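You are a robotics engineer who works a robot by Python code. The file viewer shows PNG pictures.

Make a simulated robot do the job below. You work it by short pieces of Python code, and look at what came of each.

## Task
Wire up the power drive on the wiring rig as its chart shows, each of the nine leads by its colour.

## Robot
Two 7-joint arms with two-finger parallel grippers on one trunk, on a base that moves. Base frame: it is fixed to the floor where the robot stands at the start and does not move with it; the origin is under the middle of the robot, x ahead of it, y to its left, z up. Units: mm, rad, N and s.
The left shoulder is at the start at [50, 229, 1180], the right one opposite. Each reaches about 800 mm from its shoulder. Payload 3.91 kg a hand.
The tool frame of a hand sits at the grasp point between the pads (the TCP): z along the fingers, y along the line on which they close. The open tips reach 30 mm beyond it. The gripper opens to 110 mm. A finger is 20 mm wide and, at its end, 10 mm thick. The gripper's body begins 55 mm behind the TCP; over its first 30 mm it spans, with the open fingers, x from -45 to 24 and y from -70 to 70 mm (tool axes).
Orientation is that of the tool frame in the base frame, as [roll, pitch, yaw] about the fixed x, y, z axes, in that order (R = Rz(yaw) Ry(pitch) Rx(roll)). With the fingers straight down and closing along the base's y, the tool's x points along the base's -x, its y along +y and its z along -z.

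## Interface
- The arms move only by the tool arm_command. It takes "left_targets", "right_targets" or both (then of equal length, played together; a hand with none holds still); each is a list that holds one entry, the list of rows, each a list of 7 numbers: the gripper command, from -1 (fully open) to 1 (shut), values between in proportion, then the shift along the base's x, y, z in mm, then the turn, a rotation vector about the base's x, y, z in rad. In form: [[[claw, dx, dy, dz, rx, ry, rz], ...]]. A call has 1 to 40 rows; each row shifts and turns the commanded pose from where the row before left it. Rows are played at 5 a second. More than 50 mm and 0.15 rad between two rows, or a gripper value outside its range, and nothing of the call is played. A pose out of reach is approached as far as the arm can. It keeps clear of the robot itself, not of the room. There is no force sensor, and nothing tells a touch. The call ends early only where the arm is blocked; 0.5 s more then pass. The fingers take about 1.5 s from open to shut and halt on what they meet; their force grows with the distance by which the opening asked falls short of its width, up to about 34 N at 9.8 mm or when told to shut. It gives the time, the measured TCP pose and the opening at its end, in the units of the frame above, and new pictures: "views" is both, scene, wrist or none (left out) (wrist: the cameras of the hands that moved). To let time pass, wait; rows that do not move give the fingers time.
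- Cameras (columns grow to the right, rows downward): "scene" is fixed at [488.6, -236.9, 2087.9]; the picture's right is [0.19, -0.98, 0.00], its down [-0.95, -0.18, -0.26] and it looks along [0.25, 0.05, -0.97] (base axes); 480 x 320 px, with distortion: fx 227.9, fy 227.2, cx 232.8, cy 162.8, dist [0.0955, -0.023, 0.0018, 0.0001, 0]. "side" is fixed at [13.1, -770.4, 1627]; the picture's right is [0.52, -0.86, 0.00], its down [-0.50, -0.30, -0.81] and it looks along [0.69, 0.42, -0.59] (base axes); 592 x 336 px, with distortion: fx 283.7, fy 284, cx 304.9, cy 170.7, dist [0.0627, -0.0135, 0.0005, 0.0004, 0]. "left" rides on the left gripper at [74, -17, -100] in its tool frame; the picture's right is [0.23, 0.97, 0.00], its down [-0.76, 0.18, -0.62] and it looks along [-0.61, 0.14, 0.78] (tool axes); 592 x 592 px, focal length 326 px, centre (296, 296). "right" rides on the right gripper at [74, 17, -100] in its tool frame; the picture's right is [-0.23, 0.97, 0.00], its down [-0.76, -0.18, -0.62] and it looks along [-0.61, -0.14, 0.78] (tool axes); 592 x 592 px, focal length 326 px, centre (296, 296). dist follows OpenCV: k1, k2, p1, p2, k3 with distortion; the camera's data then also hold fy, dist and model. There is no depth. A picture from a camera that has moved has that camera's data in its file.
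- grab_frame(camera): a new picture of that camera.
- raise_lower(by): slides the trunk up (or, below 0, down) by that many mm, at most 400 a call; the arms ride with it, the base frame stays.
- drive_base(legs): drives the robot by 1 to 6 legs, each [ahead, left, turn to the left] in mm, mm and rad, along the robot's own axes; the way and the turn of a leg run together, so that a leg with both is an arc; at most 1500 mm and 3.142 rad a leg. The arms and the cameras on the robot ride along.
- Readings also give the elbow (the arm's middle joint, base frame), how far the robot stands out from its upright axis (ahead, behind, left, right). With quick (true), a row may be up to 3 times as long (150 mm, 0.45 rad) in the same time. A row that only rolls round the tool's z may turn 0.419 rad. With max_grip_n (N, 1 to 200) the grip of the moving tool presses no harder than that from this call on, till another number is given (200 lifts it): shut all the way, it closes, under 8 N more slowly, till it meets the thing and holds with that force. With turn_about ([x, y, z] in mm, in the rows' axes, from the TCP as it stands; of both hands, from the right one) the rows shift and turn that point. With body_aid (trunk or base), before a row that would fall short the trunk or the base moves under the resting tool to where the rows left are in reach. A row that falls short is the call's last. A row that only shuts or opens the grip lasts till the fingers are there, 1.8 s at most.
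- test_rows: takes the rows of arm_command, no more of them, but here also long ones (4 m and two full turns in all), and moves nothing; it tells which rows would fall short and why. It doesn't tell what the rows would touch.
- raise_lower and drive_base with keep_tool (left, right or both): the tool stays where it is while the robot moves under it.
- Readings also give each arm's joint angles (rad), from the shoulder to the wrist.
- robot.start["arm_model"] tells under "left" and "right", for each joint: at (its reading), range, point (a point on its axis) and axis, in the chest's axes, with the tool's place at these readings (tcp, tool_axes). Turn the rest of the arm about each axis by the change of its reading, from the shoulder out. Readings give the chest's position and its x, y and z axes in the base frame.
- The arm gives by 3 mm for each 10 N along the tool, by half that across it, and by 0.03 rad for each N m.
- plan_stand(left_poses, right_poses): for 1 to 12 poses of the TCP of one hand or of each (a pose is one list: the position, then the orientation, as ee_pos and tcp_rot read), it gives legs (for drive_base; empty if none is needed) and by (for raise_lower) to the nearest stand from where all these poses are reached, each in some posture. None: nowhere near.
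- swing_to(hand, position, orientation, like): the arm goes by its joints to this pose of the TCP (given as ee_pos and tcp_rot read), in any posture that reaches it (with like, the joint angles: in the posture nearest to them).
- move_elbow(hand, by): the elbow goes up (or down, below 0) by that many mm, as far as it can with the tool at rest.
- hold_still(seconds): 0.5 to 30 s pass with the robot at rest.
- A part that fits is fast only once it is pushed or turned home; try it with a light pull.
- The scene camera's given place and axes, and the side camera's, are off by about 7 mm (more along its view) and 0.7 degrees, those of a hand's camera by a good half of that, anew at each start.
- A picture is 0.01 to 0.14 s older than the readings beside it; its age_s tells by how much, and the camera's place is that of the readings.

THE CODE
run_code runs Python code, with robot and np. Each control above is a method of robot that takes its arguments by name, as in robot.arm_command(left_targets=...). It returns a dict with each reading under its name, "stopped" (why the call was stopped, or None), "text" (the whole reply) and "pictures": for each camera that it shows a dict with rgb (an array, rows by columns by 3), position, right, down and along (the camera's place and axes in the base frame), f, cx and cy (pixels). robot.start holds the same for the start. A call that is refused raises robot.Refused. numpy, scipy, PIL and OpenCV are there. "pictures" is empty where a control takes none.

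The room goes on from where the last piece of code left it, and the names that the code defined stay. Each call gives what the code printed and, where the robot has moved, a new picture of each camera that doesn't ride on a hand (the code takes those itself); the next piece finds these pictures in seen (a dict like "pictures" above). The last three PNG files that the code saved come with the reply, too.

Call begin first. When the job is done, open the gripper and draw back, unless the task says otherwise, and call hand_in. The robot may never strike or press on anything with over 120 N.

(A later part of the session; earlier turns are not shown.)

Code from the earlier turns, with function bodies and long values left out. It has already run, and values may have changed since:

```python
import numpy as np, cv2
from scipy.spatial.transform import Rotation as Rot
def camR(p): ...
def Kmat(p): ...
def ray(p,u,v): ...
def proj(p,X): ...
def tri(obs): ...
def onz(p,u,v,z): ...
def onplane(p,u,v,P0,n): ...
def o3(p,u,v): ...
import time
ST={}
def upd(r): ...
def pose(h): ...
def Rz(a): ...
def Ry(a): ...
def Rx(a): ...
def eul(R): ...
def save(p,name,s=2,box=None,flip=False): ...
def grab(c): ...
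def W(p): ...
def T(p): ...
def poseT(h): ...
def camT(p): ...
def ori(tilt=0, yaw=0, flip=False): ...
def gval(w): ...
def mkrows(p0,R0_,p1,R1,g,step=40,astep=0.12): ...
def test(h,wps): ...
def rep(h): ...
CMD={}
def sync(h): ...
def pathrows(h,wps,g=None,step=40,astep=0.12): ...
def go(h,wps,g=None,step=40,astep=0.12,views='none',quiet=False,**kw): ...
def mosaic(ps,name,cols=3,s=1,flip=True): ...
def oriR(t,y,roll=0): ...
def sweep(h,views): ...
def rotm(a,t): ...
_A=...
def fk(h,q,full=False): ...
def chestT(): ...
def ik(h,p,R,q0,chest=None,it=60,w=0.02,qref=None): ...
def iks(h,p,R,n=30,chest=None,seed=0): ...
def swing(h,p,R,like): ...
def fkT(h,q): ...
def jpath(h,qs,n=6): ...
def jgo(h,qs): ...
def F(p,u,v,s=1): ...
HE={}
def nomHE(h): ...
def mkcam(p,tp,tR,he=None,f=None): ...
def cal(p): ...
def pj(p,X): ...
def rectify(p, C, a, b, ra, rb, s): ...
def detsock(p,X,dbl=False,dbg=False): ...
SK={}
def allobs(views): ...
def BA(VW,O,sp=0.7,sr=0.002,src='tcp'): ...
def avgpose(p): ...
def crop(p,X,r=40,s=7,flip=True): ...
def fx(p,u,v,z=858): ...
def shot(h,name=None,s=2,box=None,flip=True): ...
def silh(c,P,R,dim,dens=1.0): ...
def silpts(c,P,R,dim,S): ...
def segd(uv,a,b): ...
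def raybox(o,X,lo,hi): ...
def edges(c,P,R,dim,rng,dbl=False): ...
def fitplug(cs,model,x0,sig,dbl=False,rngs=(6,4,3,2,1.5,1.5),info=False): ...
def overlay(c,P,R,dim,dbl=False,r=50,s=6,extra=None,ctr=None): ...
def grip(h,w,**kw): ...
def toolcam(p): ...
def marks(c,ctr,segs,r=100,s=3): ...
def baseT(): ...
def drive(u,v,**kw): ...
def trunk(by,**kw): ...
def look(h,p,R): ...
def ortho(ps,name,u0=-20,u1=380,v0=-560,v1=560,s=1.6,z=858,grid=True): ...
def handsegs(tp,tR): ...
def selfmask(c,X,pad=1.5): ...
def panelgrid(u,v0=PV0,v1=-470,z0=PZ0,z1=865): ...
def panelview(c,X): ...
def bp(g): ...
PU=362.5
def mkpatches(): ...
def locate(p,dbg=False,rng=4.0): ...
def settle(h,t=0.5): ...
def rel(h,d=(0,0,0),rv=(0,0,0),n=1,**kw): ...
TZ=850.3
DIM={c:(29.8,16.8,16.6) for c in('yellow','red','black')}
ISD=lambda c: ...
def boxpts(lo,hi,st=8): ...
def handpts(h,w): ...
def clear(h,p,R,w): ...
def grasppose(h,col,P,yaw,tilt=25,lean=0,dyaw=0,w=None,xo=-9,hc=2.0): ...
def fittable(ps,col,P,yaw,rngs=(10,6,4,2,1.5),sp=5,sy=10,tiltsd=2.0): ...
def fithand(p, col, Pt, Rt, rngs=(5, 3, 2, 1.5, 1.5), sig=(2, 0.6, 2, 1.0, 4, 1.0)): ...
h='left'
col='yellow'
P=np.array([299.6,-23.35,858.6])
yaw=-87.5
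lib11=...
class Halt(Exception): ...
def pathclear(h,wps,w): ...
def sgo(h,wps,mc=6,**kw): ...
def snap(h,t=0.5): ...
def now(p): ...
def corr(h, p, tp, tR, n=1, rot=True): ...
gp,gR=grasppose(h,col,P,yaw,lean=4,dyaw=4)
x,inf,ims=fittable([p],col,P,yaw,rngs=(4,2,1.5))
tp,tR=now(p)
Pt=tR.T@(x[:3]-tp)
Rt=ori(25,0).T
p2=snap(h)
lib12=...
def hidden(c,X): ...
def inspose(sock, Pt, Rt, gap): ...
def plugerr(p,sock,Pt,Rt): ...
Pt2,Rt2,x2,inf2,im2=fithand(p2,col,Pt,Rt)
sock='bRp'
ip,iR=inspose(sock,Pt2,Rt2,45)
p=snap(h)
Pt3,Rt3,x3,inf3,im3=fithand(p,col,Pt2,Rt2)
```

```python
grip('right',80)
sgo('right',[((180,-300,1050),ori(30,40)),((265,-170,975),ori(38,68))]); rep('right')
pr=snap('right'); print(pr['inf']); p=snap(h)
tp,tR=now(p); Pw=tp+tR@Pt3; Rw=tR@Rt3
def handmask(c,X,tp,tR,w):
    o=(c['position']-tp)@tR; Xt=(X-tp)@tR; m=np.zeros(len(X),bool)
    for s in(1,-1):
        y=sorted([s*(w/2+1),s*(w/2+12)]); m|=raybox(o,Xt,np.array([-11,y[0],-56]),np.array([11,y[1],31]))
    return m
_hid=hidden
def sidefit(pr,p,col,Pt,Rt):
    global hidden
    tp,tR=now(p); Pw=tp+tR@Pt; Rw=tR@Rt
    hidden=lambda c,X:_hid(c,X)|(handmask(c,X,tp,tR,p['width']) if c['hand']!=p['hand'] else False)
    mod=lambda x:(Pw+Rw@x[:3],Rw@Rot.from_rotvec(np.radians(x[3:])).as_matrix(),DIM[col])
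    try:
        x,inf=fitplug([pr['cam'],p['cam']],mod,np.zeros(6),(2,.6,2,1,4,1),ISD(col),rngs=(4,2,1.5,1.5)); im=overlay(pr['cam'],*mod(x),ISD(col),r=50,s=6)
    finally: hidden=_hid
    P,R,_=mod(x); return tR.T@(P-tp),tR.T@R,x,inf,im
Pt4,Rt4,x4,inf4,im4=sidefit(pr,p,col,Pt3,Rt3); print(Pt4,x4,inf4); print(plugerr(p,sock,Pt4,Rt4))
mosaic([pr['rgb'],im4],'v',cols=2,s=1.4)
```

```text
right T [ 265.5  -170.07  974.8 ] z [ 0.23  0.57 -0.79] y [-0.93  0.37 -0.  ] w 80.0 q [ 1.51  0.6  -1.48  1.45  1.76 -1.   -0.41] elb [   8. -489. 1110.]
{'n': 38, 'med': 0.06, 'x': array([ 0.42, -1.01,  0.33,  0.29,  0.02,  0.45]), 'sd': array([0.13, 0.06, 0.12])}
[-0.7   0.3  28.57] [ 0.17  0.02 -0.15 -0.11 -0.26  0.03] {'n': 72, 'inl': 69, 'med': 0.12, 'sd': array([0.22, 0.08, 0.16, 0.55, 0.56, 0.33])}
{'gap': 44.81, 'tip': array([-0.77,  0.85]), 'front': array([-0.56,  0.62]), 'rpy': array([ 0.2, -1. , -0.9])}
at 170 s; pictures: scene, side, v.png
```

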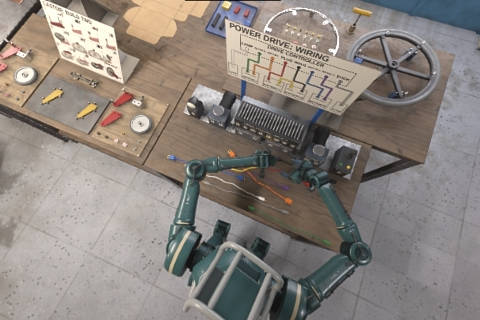

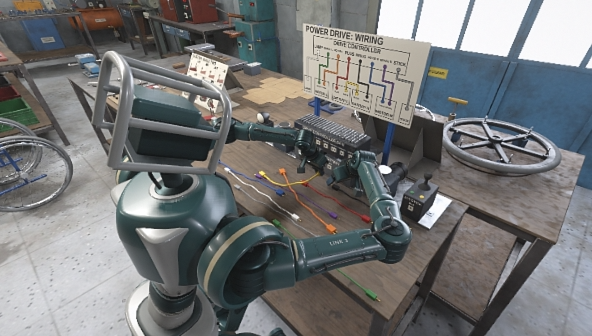

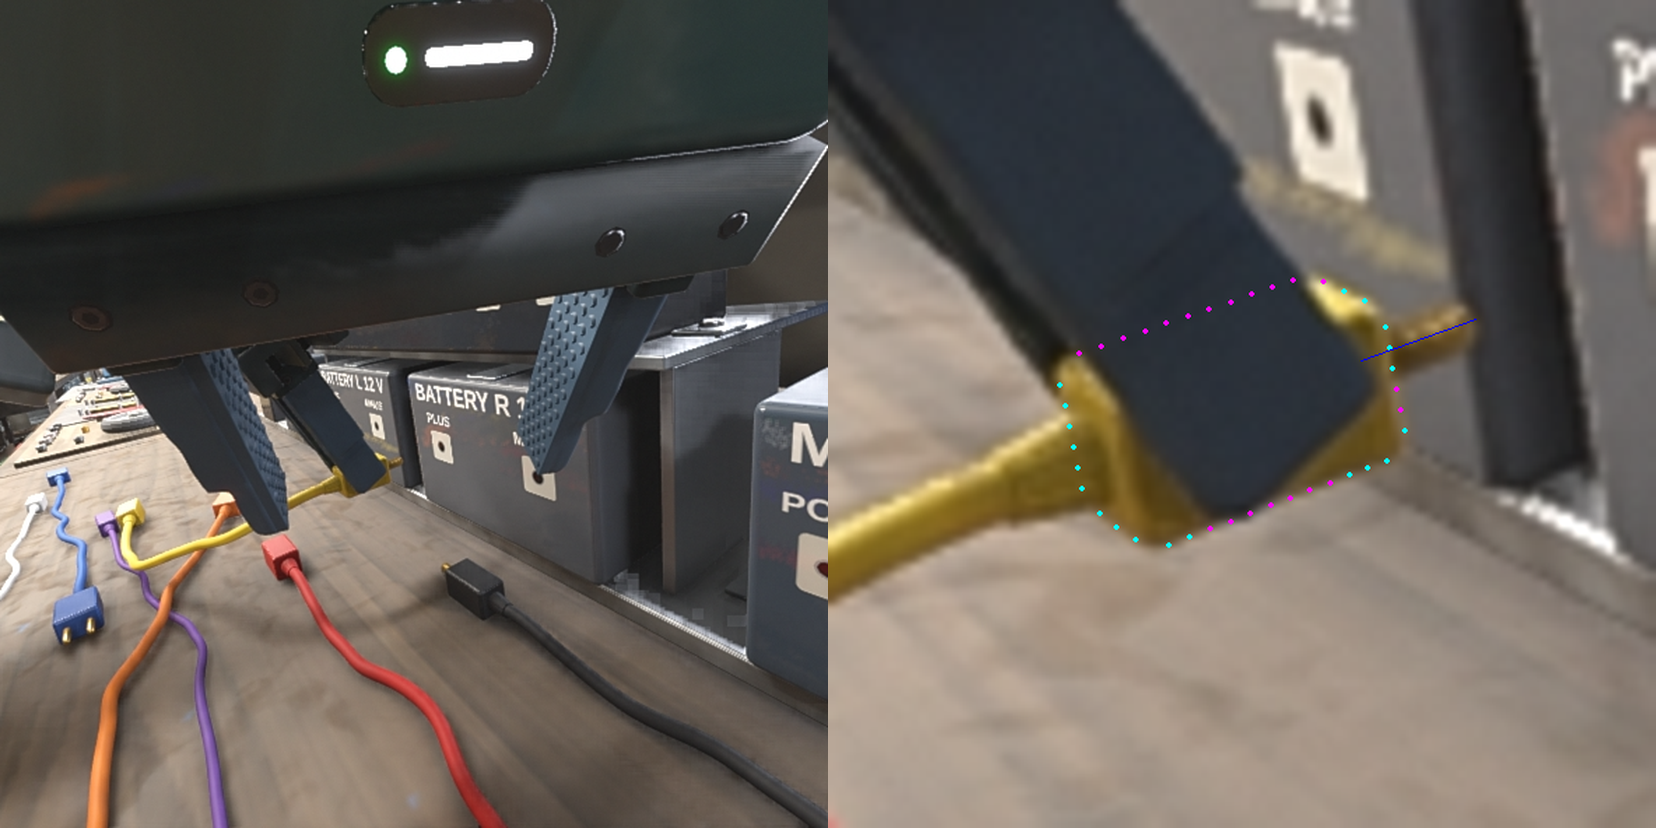

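```python
def align(h,col,sock,Pt,Rt,gap,tol=0.45,nmax=7):
    p=snap(h)
    for i in range(nmax):
        e=plugerr(p,sock,Pt,Rt); print('  ',e,p['inf']['n'])
        if abs(e['gap']-gap)<1.2 and abs(e['tip']).max()<tol and abs(e['rpy']).max()<.6: break
        ip,iR=inspose(sock,Pt,Rt,gap); a,A=now(p); rot=abs(e['rpy']).max()>.35
        if not rot: ip=ip+(iR-A)@(Pt+Rt@[22,0,0])
        if abs(e['gap']-gap)<1.2 and not rot: ip=a+(ip-a)*0.7
        corr(h,p,ip,iR,n=2 if abs(e['gap']-gap)>5 else 1,rot=rot); p=snap(h)
    return p
p=align(h,col,sock,Pt4,Rt4,17.5)
ims=[]
for st in(6,5):
    rel(h,(st,0,0),n=3); p=snap(h); P5,R5,x5,inf5,im5=fithand(p,col,Pt4,Rt4,rngs=(3,2,1.5)); print(plugerr(p,sock,Pt4,Rt4),x5,inf5['inl'],now(p)[0]-CMD[h][0])
    pr=snap('right'); ims+=[im5,crop(pr['cam'],SK[sock]-[15,0,0],50,6)]
mosaic(ims,'v',cols=2)
```

```text
{'gap': 44.8, 'tip': array([-0.79,  0.85]), 'front': array([-0.58,  0.62]), 'rpy': array([ 0.2, -1. , -0.9])} 69
   {'gap': 18.05, 'tip': array([0.42, 0.18]), 'front': array([0.34, 0.13]), 'rpy': array([-0.1, -0.2,  0.4])} 107
{'gap': 12.04, 'tip': array([0.11, 0.03]), 'front': array([ 0.03, -0.02]), 'rpy': array([-0.1, -0.2,  0.3])} [ 0.64  0.12 -0.28  0.05  0.63 -0.09] 48 [-0.77 -0.44  0.69]
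{'gap': 6.99, 'tip': array([0.03, 0.27]), 'front': array([-0.04,  0.26]), 'rpy': array([-0.2, -0. ,  0.3])} [ 0.58  0.14 -0.3   0.09  0.29  0.07] 49 [-0.63 -0.47  1.07]
at 176 s; pictures: scene, side, v.png
```

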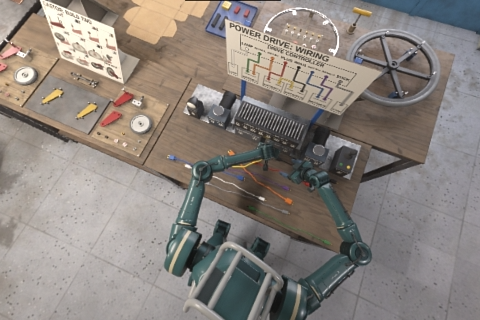

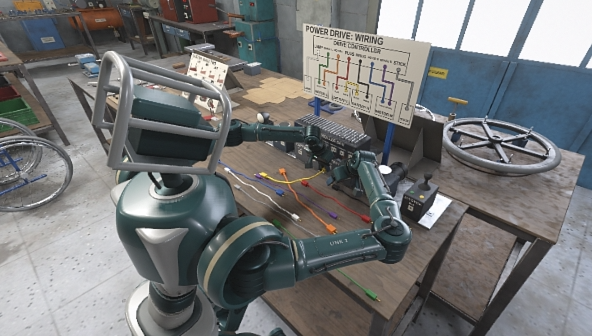

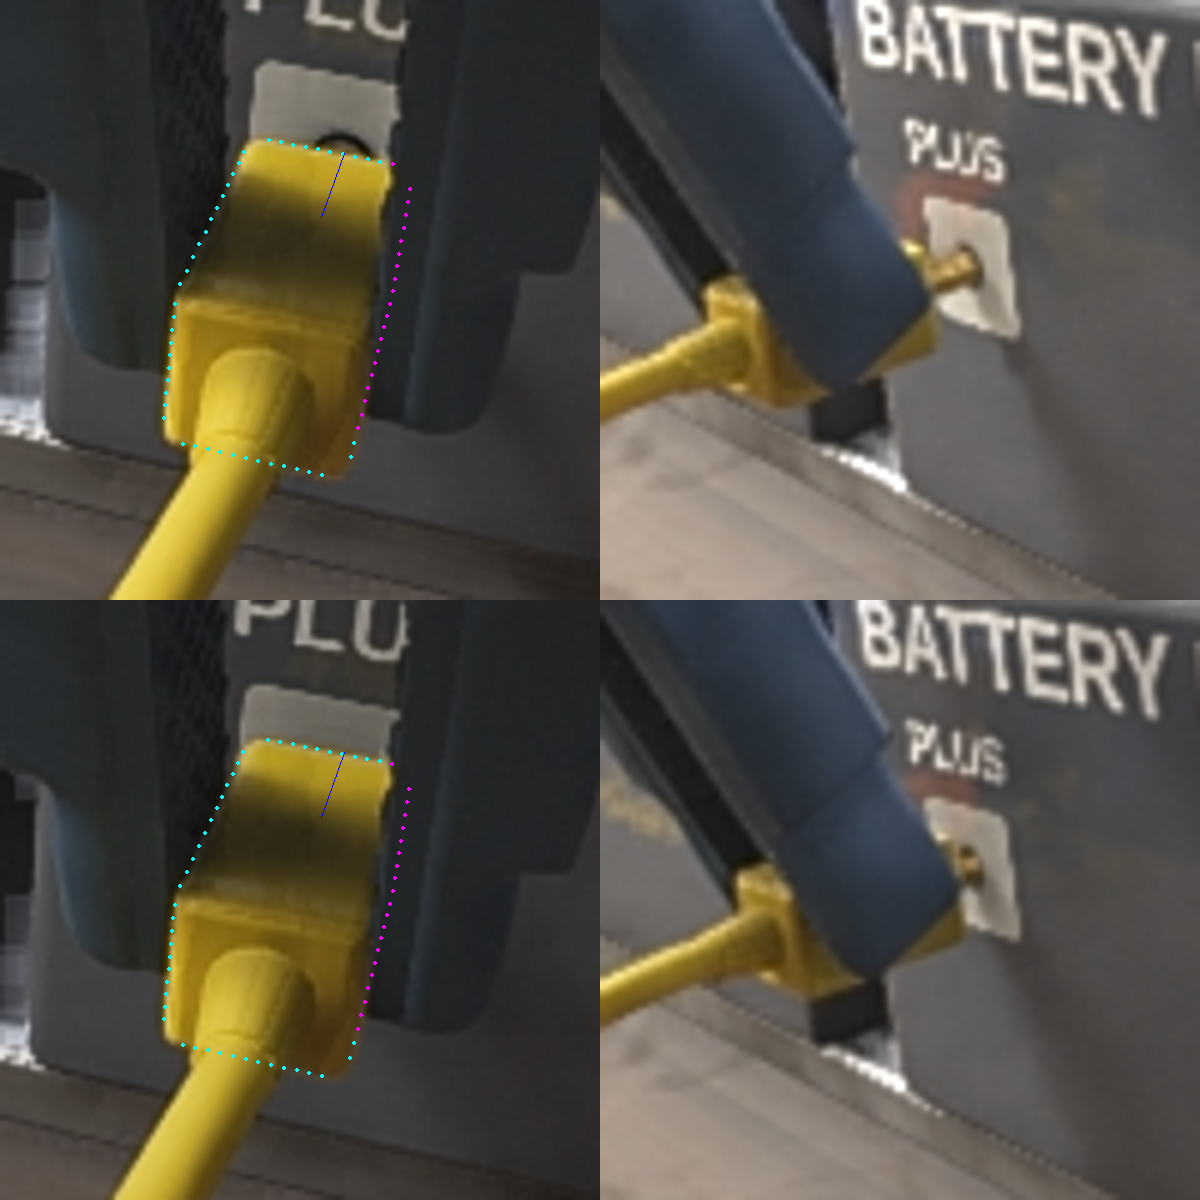

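```python
def step(h,col,sock,Pt,Rt,d,n=2):
    ok=rel(h,d,n=n); p=snap(h); P5,R5,x5,inf5,im5=fithand(p,col,Pt,Rt,rngs=(3,2,1.5))
    print(d,plugerr(p,sock,Pt,Rt),'slip',x5[[0,2,4]],'lag',now(p)[0]-CMD[h][0],'rd',(p['tcp'][0]-CMD[h][0])[0].round(1),p['inf']['n']); return p,im5
for st in(2,2,2,1.5,1.5,1.5):
    p,im5=step(h,col,sock,Pt4,Rt4,(st,0,0))
pr=snap('right'); mosaic([im5,crop(pr['cam'],SK[sock]-[15,0,0],50,6)],'v',cols=2)
```

```text
(2, 0, 0) {'gap': 6.13, 'tip': array([0.01, 0.26]), 'front': array([-0.04,  0.29]), 'rpy': array([-0.2,  0.2,  0.2])} slip [ 0.59 -0.28  0.42] lag [-1.68 -0.38  1.2 ] rd -1.1 114
(2, 0, 0) {'gap': 5.44, 'tip': array([0.  , 0.27]), 'front': array([-0.04,  0.33]), 'rpy': array([-0.2,  0.3,  0.2])} slip [ 0.51 -0.26  0.24] lag [-2.94 -0.36  1.29] rd -2.8 119
(2, 0, 0) {'gap': 4.77, 'tip': array([-0.01,  0.26]), 'front': array([-0.04,  0.35]), 'rpy': array([-0.2,  0.4,  0.1])} slip [ 0.48 -0.25  0.18] lag [-4.22 -0.35  1.37] rd -4.3 121
(1.5, 0, 0) {'gap': 4.35, 'tip': array([-0.02,  0.26]), 'front': array([-0.08,  0.37]), 'rpy': array([-0.2,  0.5,  0.3])} slip [ 0.7  -0.39  0.11] lag [-5.26 -0.5   1.43] rd -5.2 123
(1.5, 0, 0) {'gap': 1.34, 'tip': array([-0.  ,  0.23]), 'front': array([-0.08,  0.29]), 'rpy': array([-0.1,  0.3,  0.4])} slip [-0.29  0.32  0.89] lag [-3.85 -0.56  1.24] rd -3.3 119
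(1.5, 0, 0) {'gap': -0.01, 'tip': array([-0.  ,  0.22]), 'front': array([-0.08,  0.3 ]), 'rpy': array([-0. ,  0.4,  0.3])} slip [-0.5   0.46  0.98] lag [-3.95 -0.57  1.3 ] rd -4.4 130
at 183 s; pictures: scene, side, v.png
```

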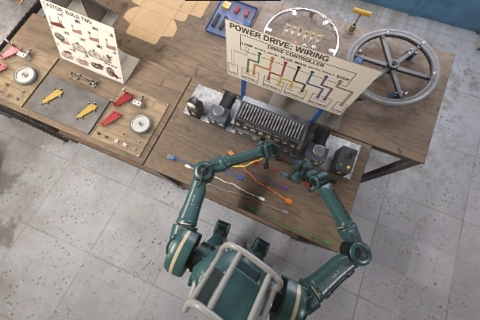

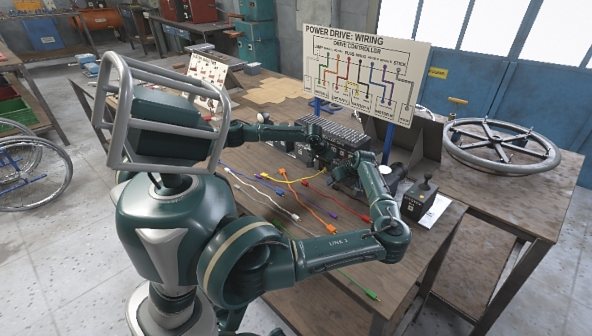

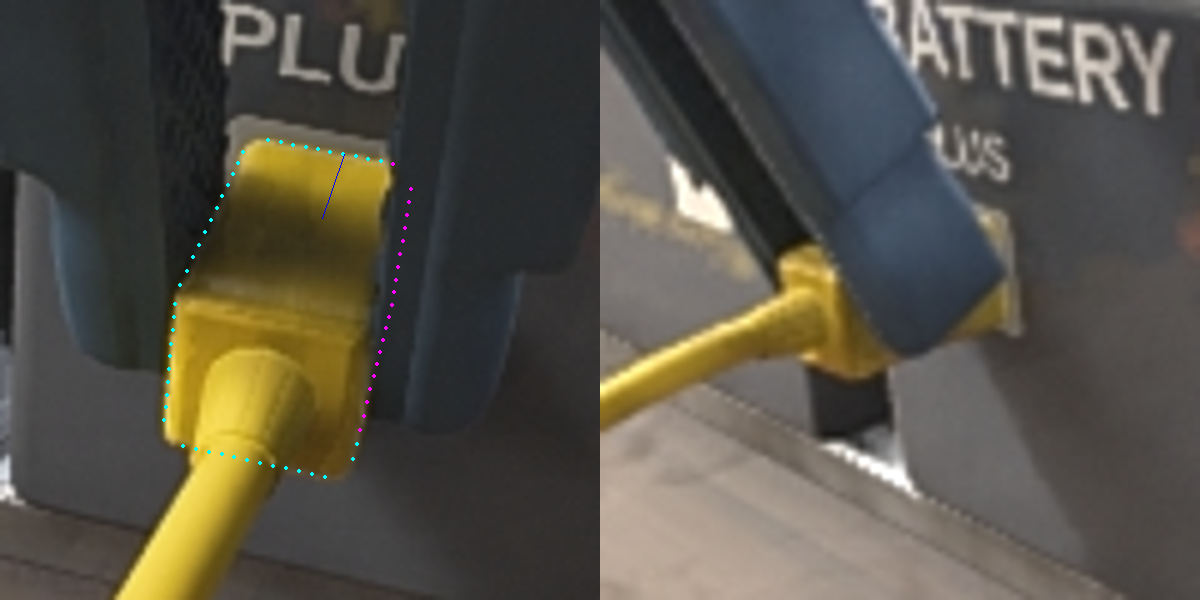

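```python
for st in(2,-3,-2.5,-1.5,1.5):
    p,im5=step(h,col,sock,Pt4,Rt4,(st,0,0))
pr=snap('right'); mosaic([im5,crop(pr['cam'],SK[sock]-[15,0,0],50,6)],'v',cols=2)
```

```text
(2, 0, 0) {'gap': -0.05, 'tip': array([-0.01,  0.18]), 'front': array([-0.08,  0.31]), 'rpy': array([-0. ,  0.5,  0.3])} slip [-0.57  0.48  0.86] lag [-5.83 -0.54  1.39] rd -5.6 133
(-3, 0, 0) {'gap': -0.06, 'tip': array([-0.01,  0.21]), 'front': array([-0.08,  0.27]), 'rpy': array([-0.1,  0.3,  0.3])} slip [-0.5   0.46  0.95] lag [-2.95 -0.52  1.23] rd -2.8 129
(-2.5, 0, 0) {'gap': -0.06, 'tip': array([-0.  ,  0.25]), 'front': array([-0.07,  0.23]), 'rpy': array([-0.2, -0.1,  0.3])} slip [-0.57  0.49  0.86] lag [-0.6  -0.49  1.03] rd -0.4 124
(-1.5, 0, 0) {'gap': -0.04, 'tip': array([0.  , 0.28]), 'front': array([-0.05,  0.19]), 'rpy': array([-0.2, -0.4,  0.2])} slip [-0.54  0.47  0.81] lag [ 0.74 -0.42  0.82] rd 1.3 122
(1.5, 0, 0) {'gap': -0.05, 'tip': array([0.  , 0.27]), 'front': array([-0.07,  0.21]), 'rpy': array([-0.1, -0.3,  0.3])} slip [-0.51  0.46  0.88] lag [-0.7  -0.51  0.9 ] rd -0.7 123
at 189 s; pictures: scene, side, v.png
```

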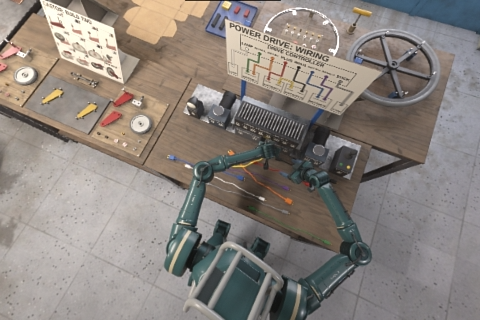

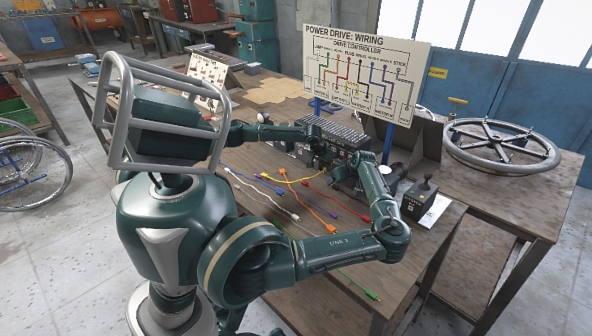

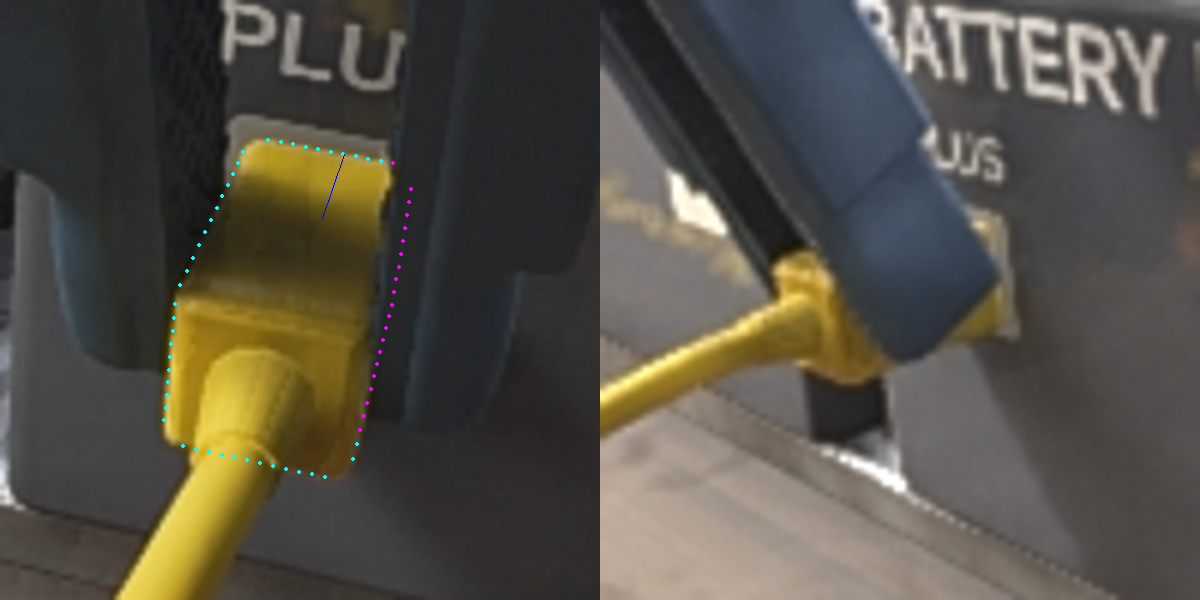

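```python
def fitsock(ps,col,sock,rngs=(4,2,1.5)):
    P0=SK[sock].copy(); P0[0]=PU-15
    mod=lambda x:(P0+x[:3],Rot.from_rotvec(np.radians(x[3:])).as_matrix(),DIM[col])
    x,inf=fitplug([p['cam'] for p in ps],mod,np.zeros(6),(3,.3,.2,3,1,1),ISD(col),rngs=rngs)
    return x,inf,[overlay(p['cam'],*mod(x),ISD(col),r=60,s=5) for p in ps]
def release(h,col,sock,back=45):
    grip(h,DIM[col][1]+9); p=snap(h); x,inf,ims=fitsock([p],col,sock); print('seated',x,inf['inl'],inf['n'])
    cp,cR=CMD[h]; sgo(h,[(cp-cR[:,2]*back,None)],mc=2,step=12); return ims[0]
im=release(h,col,sock)
pr=snap('right'); p=snap(h); x,inf,ims=fitsock([p,pr],col,sock); print(x,inf)
mosaic([im]+ims,'v',cols=3)
sgo('right',[((200,-260,1060),ori(20,40)),((150,-330,1100),ori(10,10))])
sgo(h,[((240,20,1040),ori(15,-5)),((200,100,1080),ori(-5,-10))]); p=snap(h); _=ortho([p],'ortho',v0=-250,v1=400,s=2.5)
```

```text
seated [-0.01 -0.16  0.09 -1.2  -0.31 -0.02] 81 87
[-0.31 -0.12  0.21 -1.26 -0.8   0.1 ] {'n': 124, 'inl': 111, 'med': 0.2, 'sd': array([0.2 , 0.05, 0.12, 0.46, 0.6 , 0.26])}
at 197 s; pictures: scene, side, v.png, ortho.png
```

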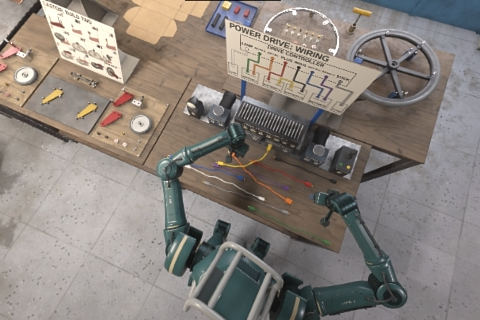

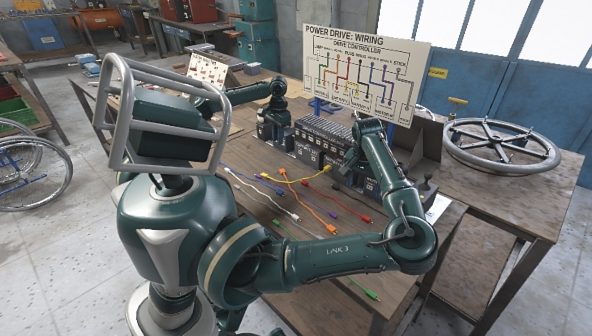

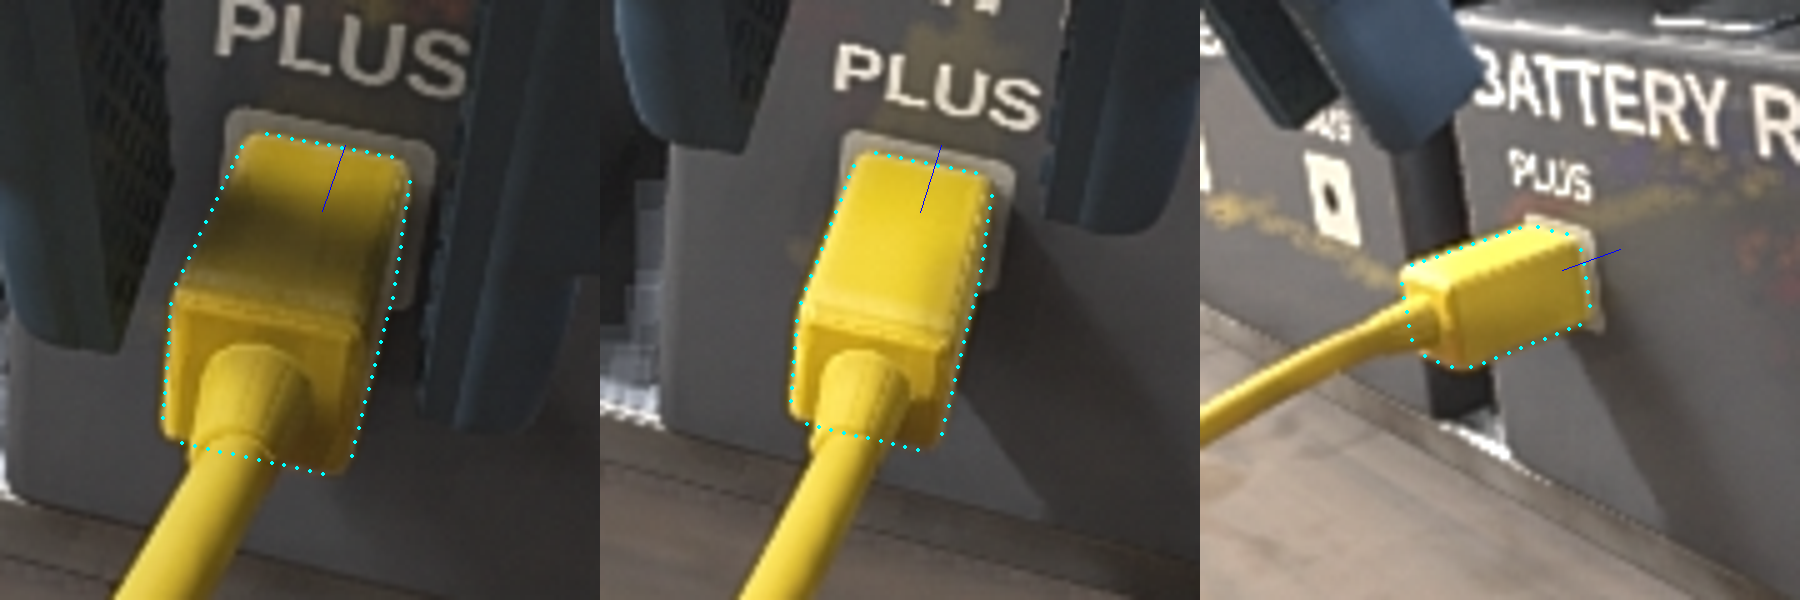

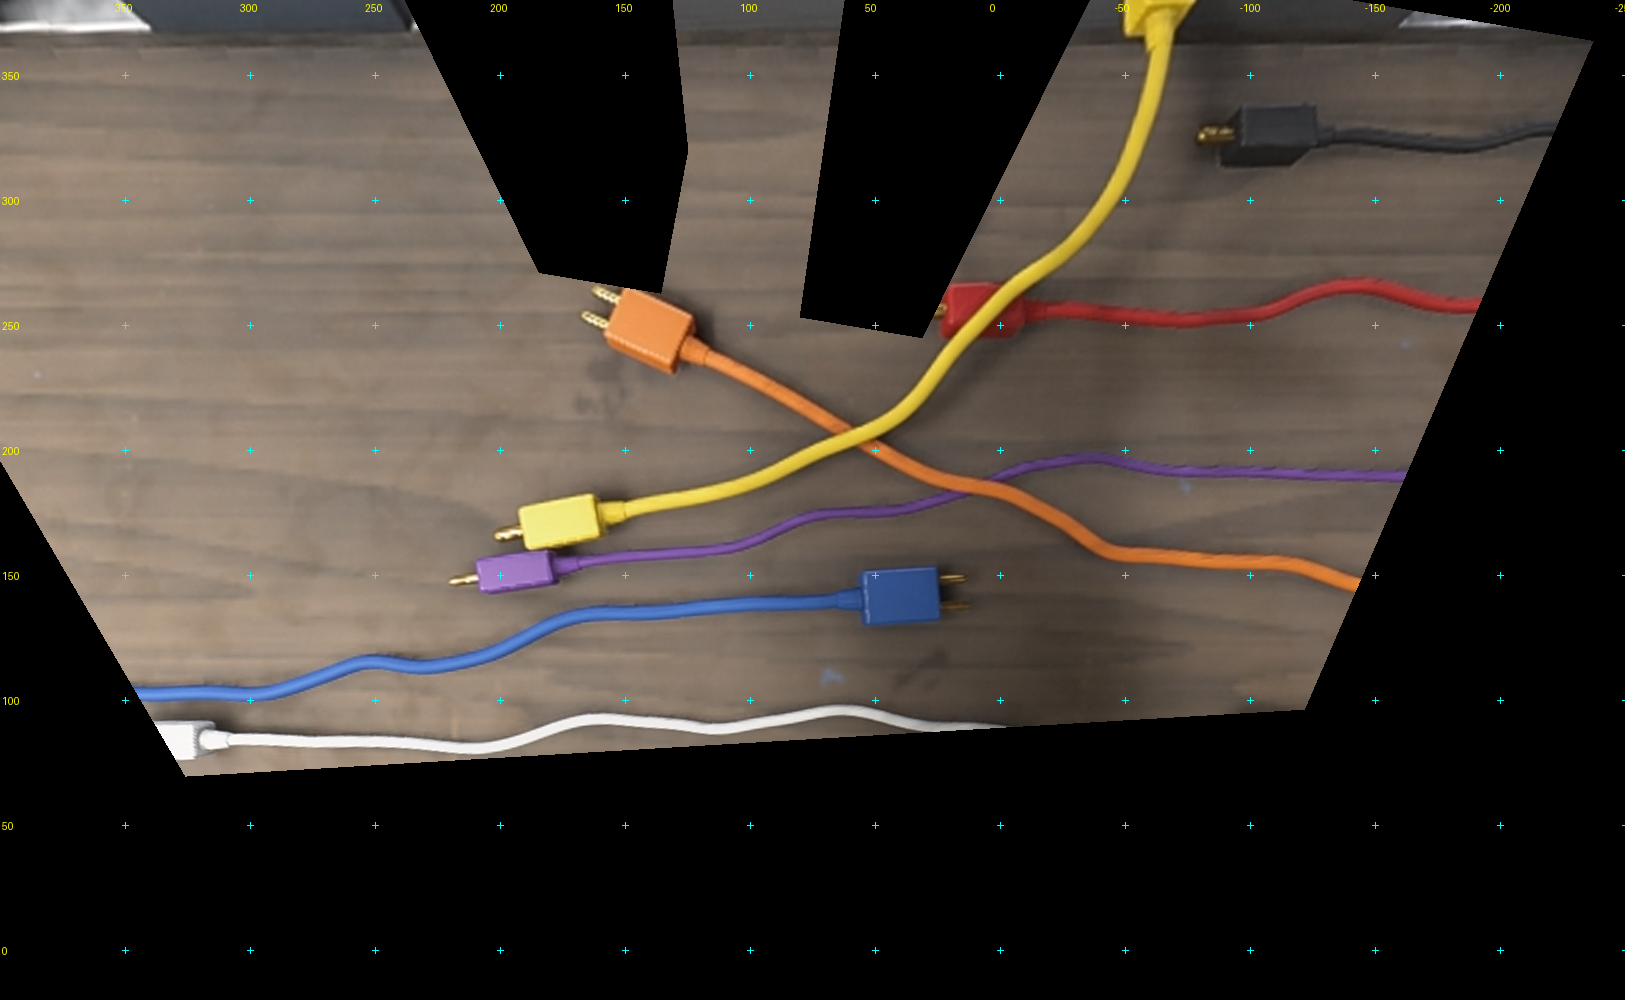

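```python
lib13=r'''
QB=np.array([1.6,0.7,-1.5,1.7,1.4,-1.4,0.7])
def chain(h,poses,bv,cz=None,bu=-308):
    ch=(np.array([bu,bv,cz or chestT()[0][2]]),np.eye(3)); q=QB.copy(); worst=9; wq=None; rg=_A[h][5]
    sg=1 if h=='left' else -1; p,R=np.array([120,bv+sg*300,1080.]),ori(20,0); q,e,m,el=ik(h,p,R,q,ch,it=25)
    for p1,R1 in poses:
        rv=Rot.from_matrix(R1@R.T).as_rotvec(); n=int(max(1,np.ceil(np.linalg.norm(rv)/.7)))
        for t in (np.arange(n)+1)/n:
            q,e,m,el=ik(h,p+(np.array(p1)-p)*t,Rot.from_rotvec(rv*t).as_matrix()@R,q,ch,it=16)
            m=min(m,q[3]-.45) if e<2 else -e/100
            if m<worst: worst,wq=m,q.copy()
        p,R=np.array(p1,float),R1
        if worst<-.2: break
    return round(float(worst),2)
def stands(poses,vs=range(-400,451,100),**kw):
    for h in('left','right'): print(h,{v:m for v in vs for m in[chain(h,poses,v,**kw)] if m>0})
def nominal(col,tilt=25):
    p,R=grasppose('left',col,[0,0,TZ+DIM[col][2]/2],0,tilt); return R.T@(np.array([0,0,TZ+DIM[col][2]/2])-p),R.T
def job(col,P,yaw,sock,tilt=25):
    return [grasppose('left',col,[P[0],P[1],TZ+DIM[col][2]/2],yaw,tilt),inspose(sock,*nominal(col,tilt),-5)]
'''
open('lib13.py','w').write(lib13); exec(lib13)
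t=time.time()
stands([((178,135,882),ori(0,100))]+job('yellow',(200,172),95,'bLm')); print(time.time()-t)
stands(job('red',(255,8),90,'bLp'))
x,inf,ims=fittable([p],'yellow',(172,176),99); print(x,inf)
```

```text
left {-400: 0.41, -300: 0.38, -200: 0.32, -100: 0.29, 0: 0.21, 100: 0.09}
right {0: 0.13, 100: 0.49, 200: 0.5, 300: 0.5, 400: 0.5}
0.49715709686279297
left {-300: 0.35, -200: 0.32, -100: 0.3}
right {100: 0.29, 200: 0.57, 300: 0.59, 400: 0.35}
[170.82 174.68 858.52 101.03   0.69  -1.24] {'n': 48, 'inl': 31, 'med': 0.16, 'sd': array([0.13, 0.26, 0.5 , 0.75, 1.9 , 0.79])}
at 197 s; pictures: none, as the robot has not moved
```

```python
grip(h,12)
Rc=ori(0,100); pc=np.array([180,131,TZ+31.5])
sgo(h,[((200,130,1020),ori(0,50)),(pc+[0,0,70],Rc),(pc+[0,0,25],Rc)]); rep(h)
p=snap(h)
def foot(w,tp,tR):
    S=[]
    for s in(1,-1):
        S.append([tp+tR@np.array([x,s*y,30]) for x,y in((10,w/2),(10,w/2+10),(-10,w/2+10),(-10,w/2),(10,w/2))])
    return S
x,inf,ims=fittable([p],'yellow',(171,175),101,rngs=(4,2,1.5)); print(x,inf)
mosaic([marks(p['cam'],pc-[0,0,20],foot(12,pc+[0,0,2],Rc),r=130,s=4)],'v',cols=1)
```

```text
left T [181.07 131.25 907.9 ] z [ 0. -0. -1.] y [-0.98 -0.17 -0.  ] w 11.7 q [ 1.68  0.81 -1.8   1.67  1.63 -1.42  2.59] elb [ -30.  342. 1143.]
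[169.88 175.25 858.64 100.56  -0.59   0.59] {'n': 36, 'inl': 30, 'med': 0.06, 'sd': array([0.2 , 0.51, 0.5 , 0.49, 1.83, 0.92])}
at 202 s; pictures: scene, side, v.png
```

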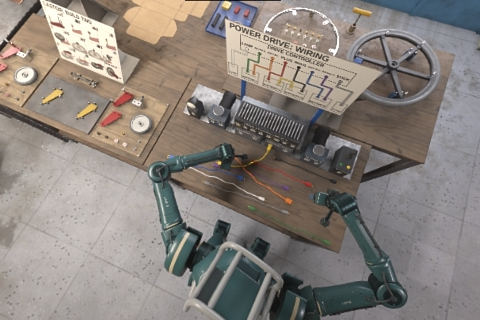

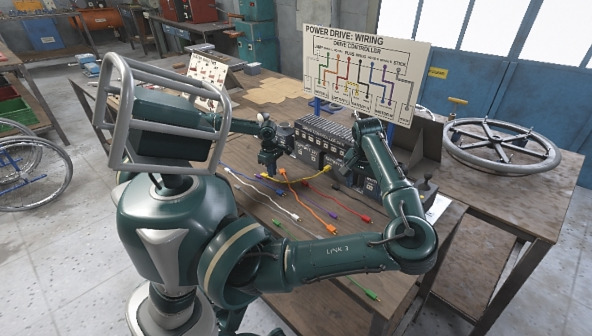

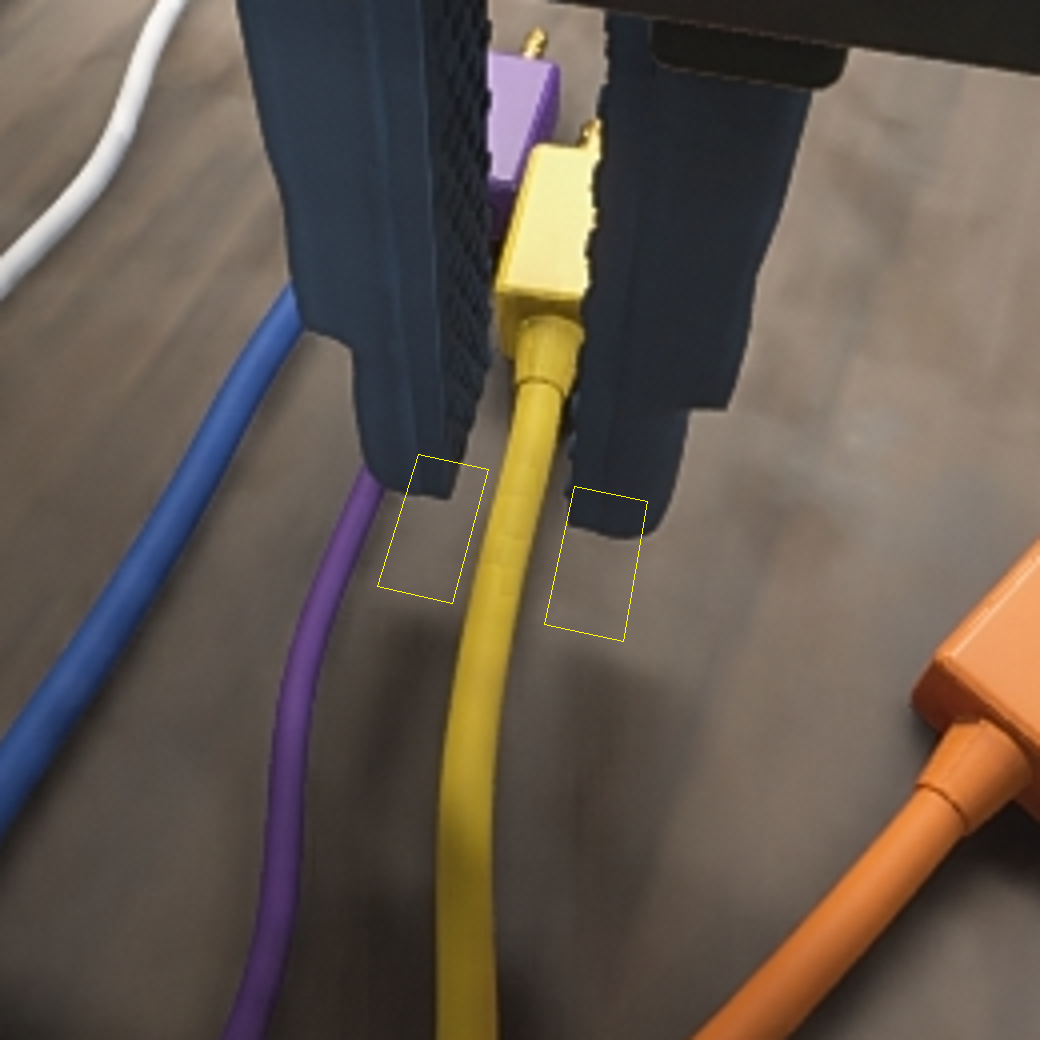

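```python
corr(h,p,pc+[0,0,1.5],Rc,n=4); print(grip(h,0,max_grip_n=12))
cp,cR=CMD[h]; sgo(h,[(cp+[27,4,0.5],ori(0,88))],step=6,astep=.04)
print(grip(h,14,max_grip_n=200)); cp,cR=CMD[h]; sgo(h,[(cp+[0,0,60],None)],step=15); grip(h,28)
gp,gR=grasppose(h,'yellow',(205,180,858.6),88); sgo(h,[(gp+[0,0,55],gR)])
p=snap(h); _=ortho([p],'ortho',u0=100,u1=320,v0=30,v1=300,s=4); save(p,'v',1.5,flip=True)
```

```text
5.0
14.4
at 210 s; pictures: scene, side, ortho.png, v.png
```

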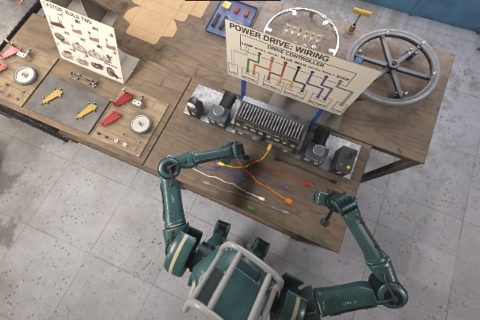

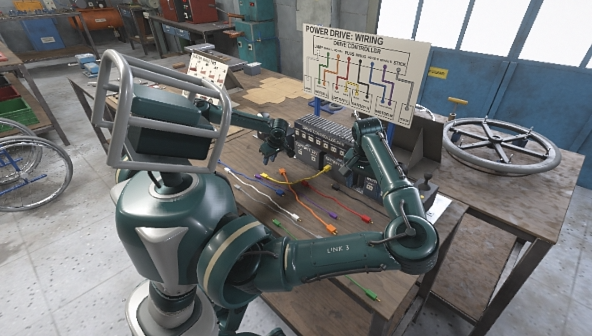

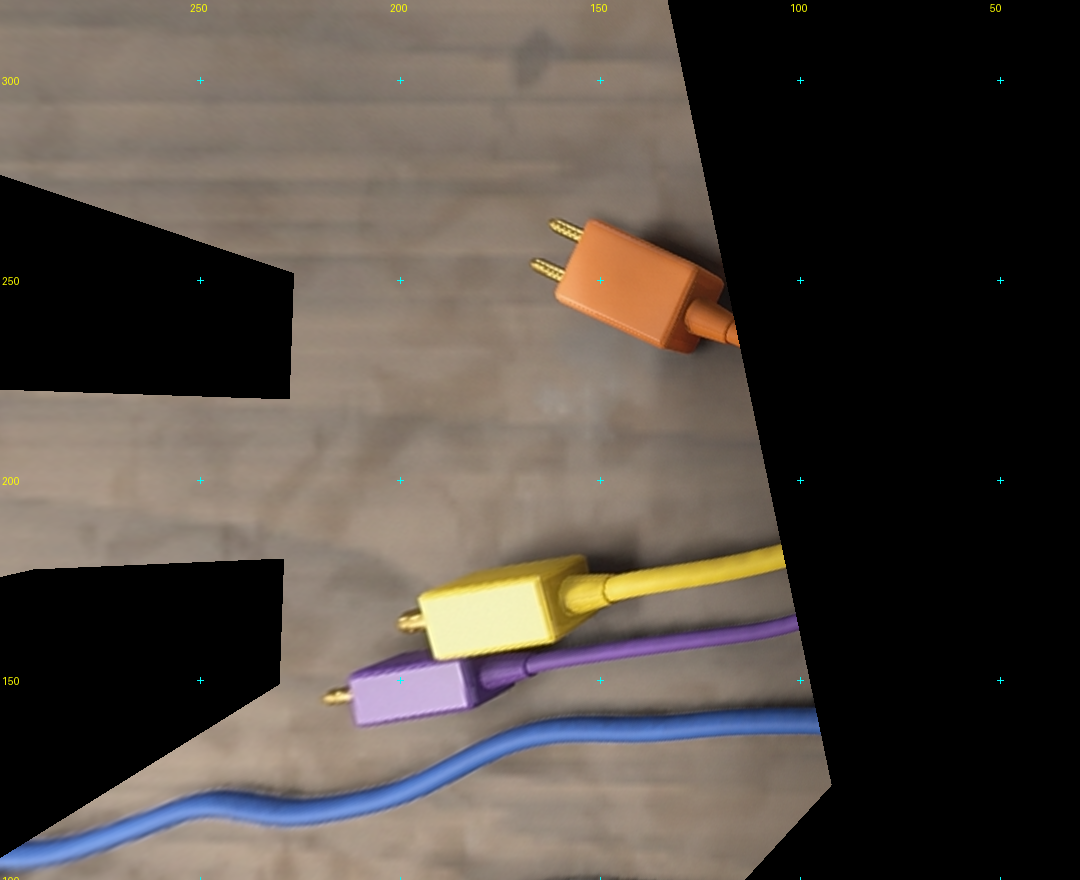

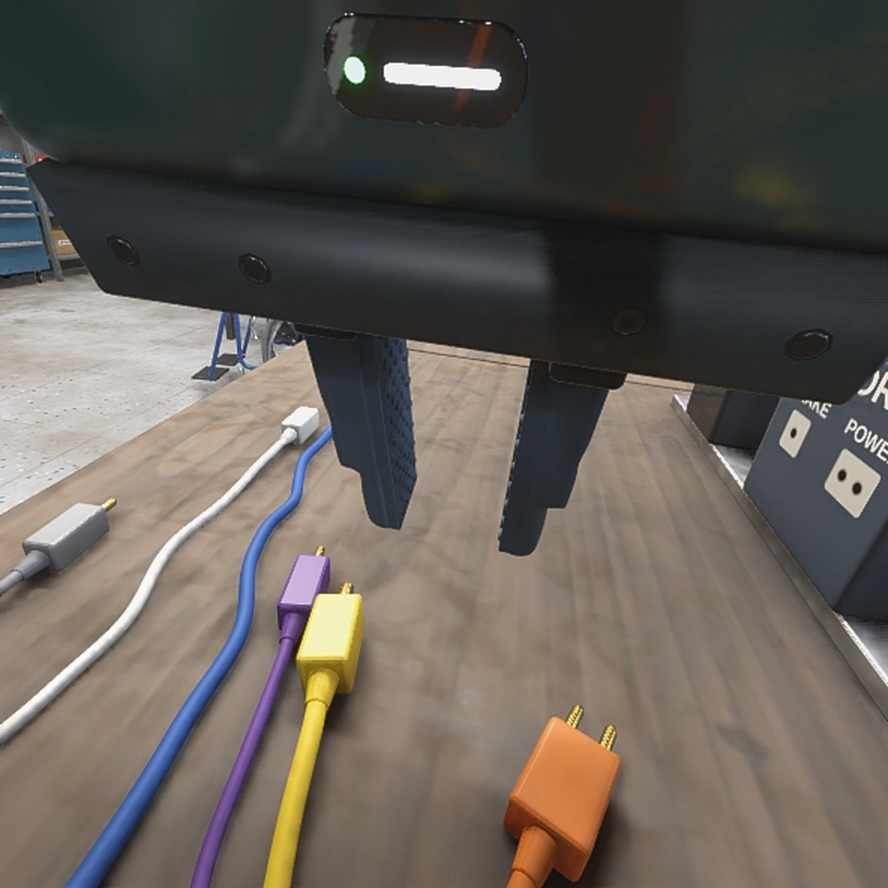

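```python
x,inf,ims=fittable([p],'yellow',(168,175),101); print(x,inf)
xp,infp,imsp=fittable([p],'purple',(148,193),96); print(xp,infp)
grip(h,24)
gp,gR=grasppose(h,'yellow',x[:3],x[3],hc=11.3,w=24,xo=-10)
sgo(h,[(gp+[0,0,25],gR)]); p=snap(h); x,inf,ims=fittable([p],'yellow',x[:3],x[3],rngs=(4,2,1.5)); print(x,inf)
gp,gR=grasppose(h,'yellow',x[:3],x[3],hc=11.3,w=24,xo=-10)
corr(h,p,gp,gR,n=5); p=snap(h); print(now(p)[0]-gp); x,inf,ims=fittable([p],'yellow',x[:3],x[3],rngs=(4,2,1.5)); print(x,inf)
mosaic([p['rgb'],ims[0]],'v',cols=2,s=1.4)
```

```text
[168.59 170.88 858.68 104.9   -0.16  -0.56] {'n': 66, 'inl': 33, 'med': 0.5, 'sd': array([0.17, 0.41, 0.45, 0.45, 1.42, 0.7 ])}
[151.16 188.84 856.94 101.16   2.02   0.27] {'n': 46, 'inl': 35, 'med': 0.21, 'sd': array([0.31, 0.73, 0.49, 0.44, 1.66, 0.89])}
[168.03 172.49 858.96 104.45  -0.89  -0.82] {'n': 57, 'inl': 31, 'med': 0.43, 'sd': array([0.23, 0.55, 0.45, 0.47, 1.62, 0.73])}
[ 0.04 -0.45 -2.5 ]
[168.15 171.56 859.28 103.75  -0.39  -1.51] {'n': 60, 'inl': 33, 'med': 0.42, 'sd': array([0.25, 0.61, 0.42, 0.47, 1.1 , 0.68])}
at 214 s; pictures: scene, side, v.png
```

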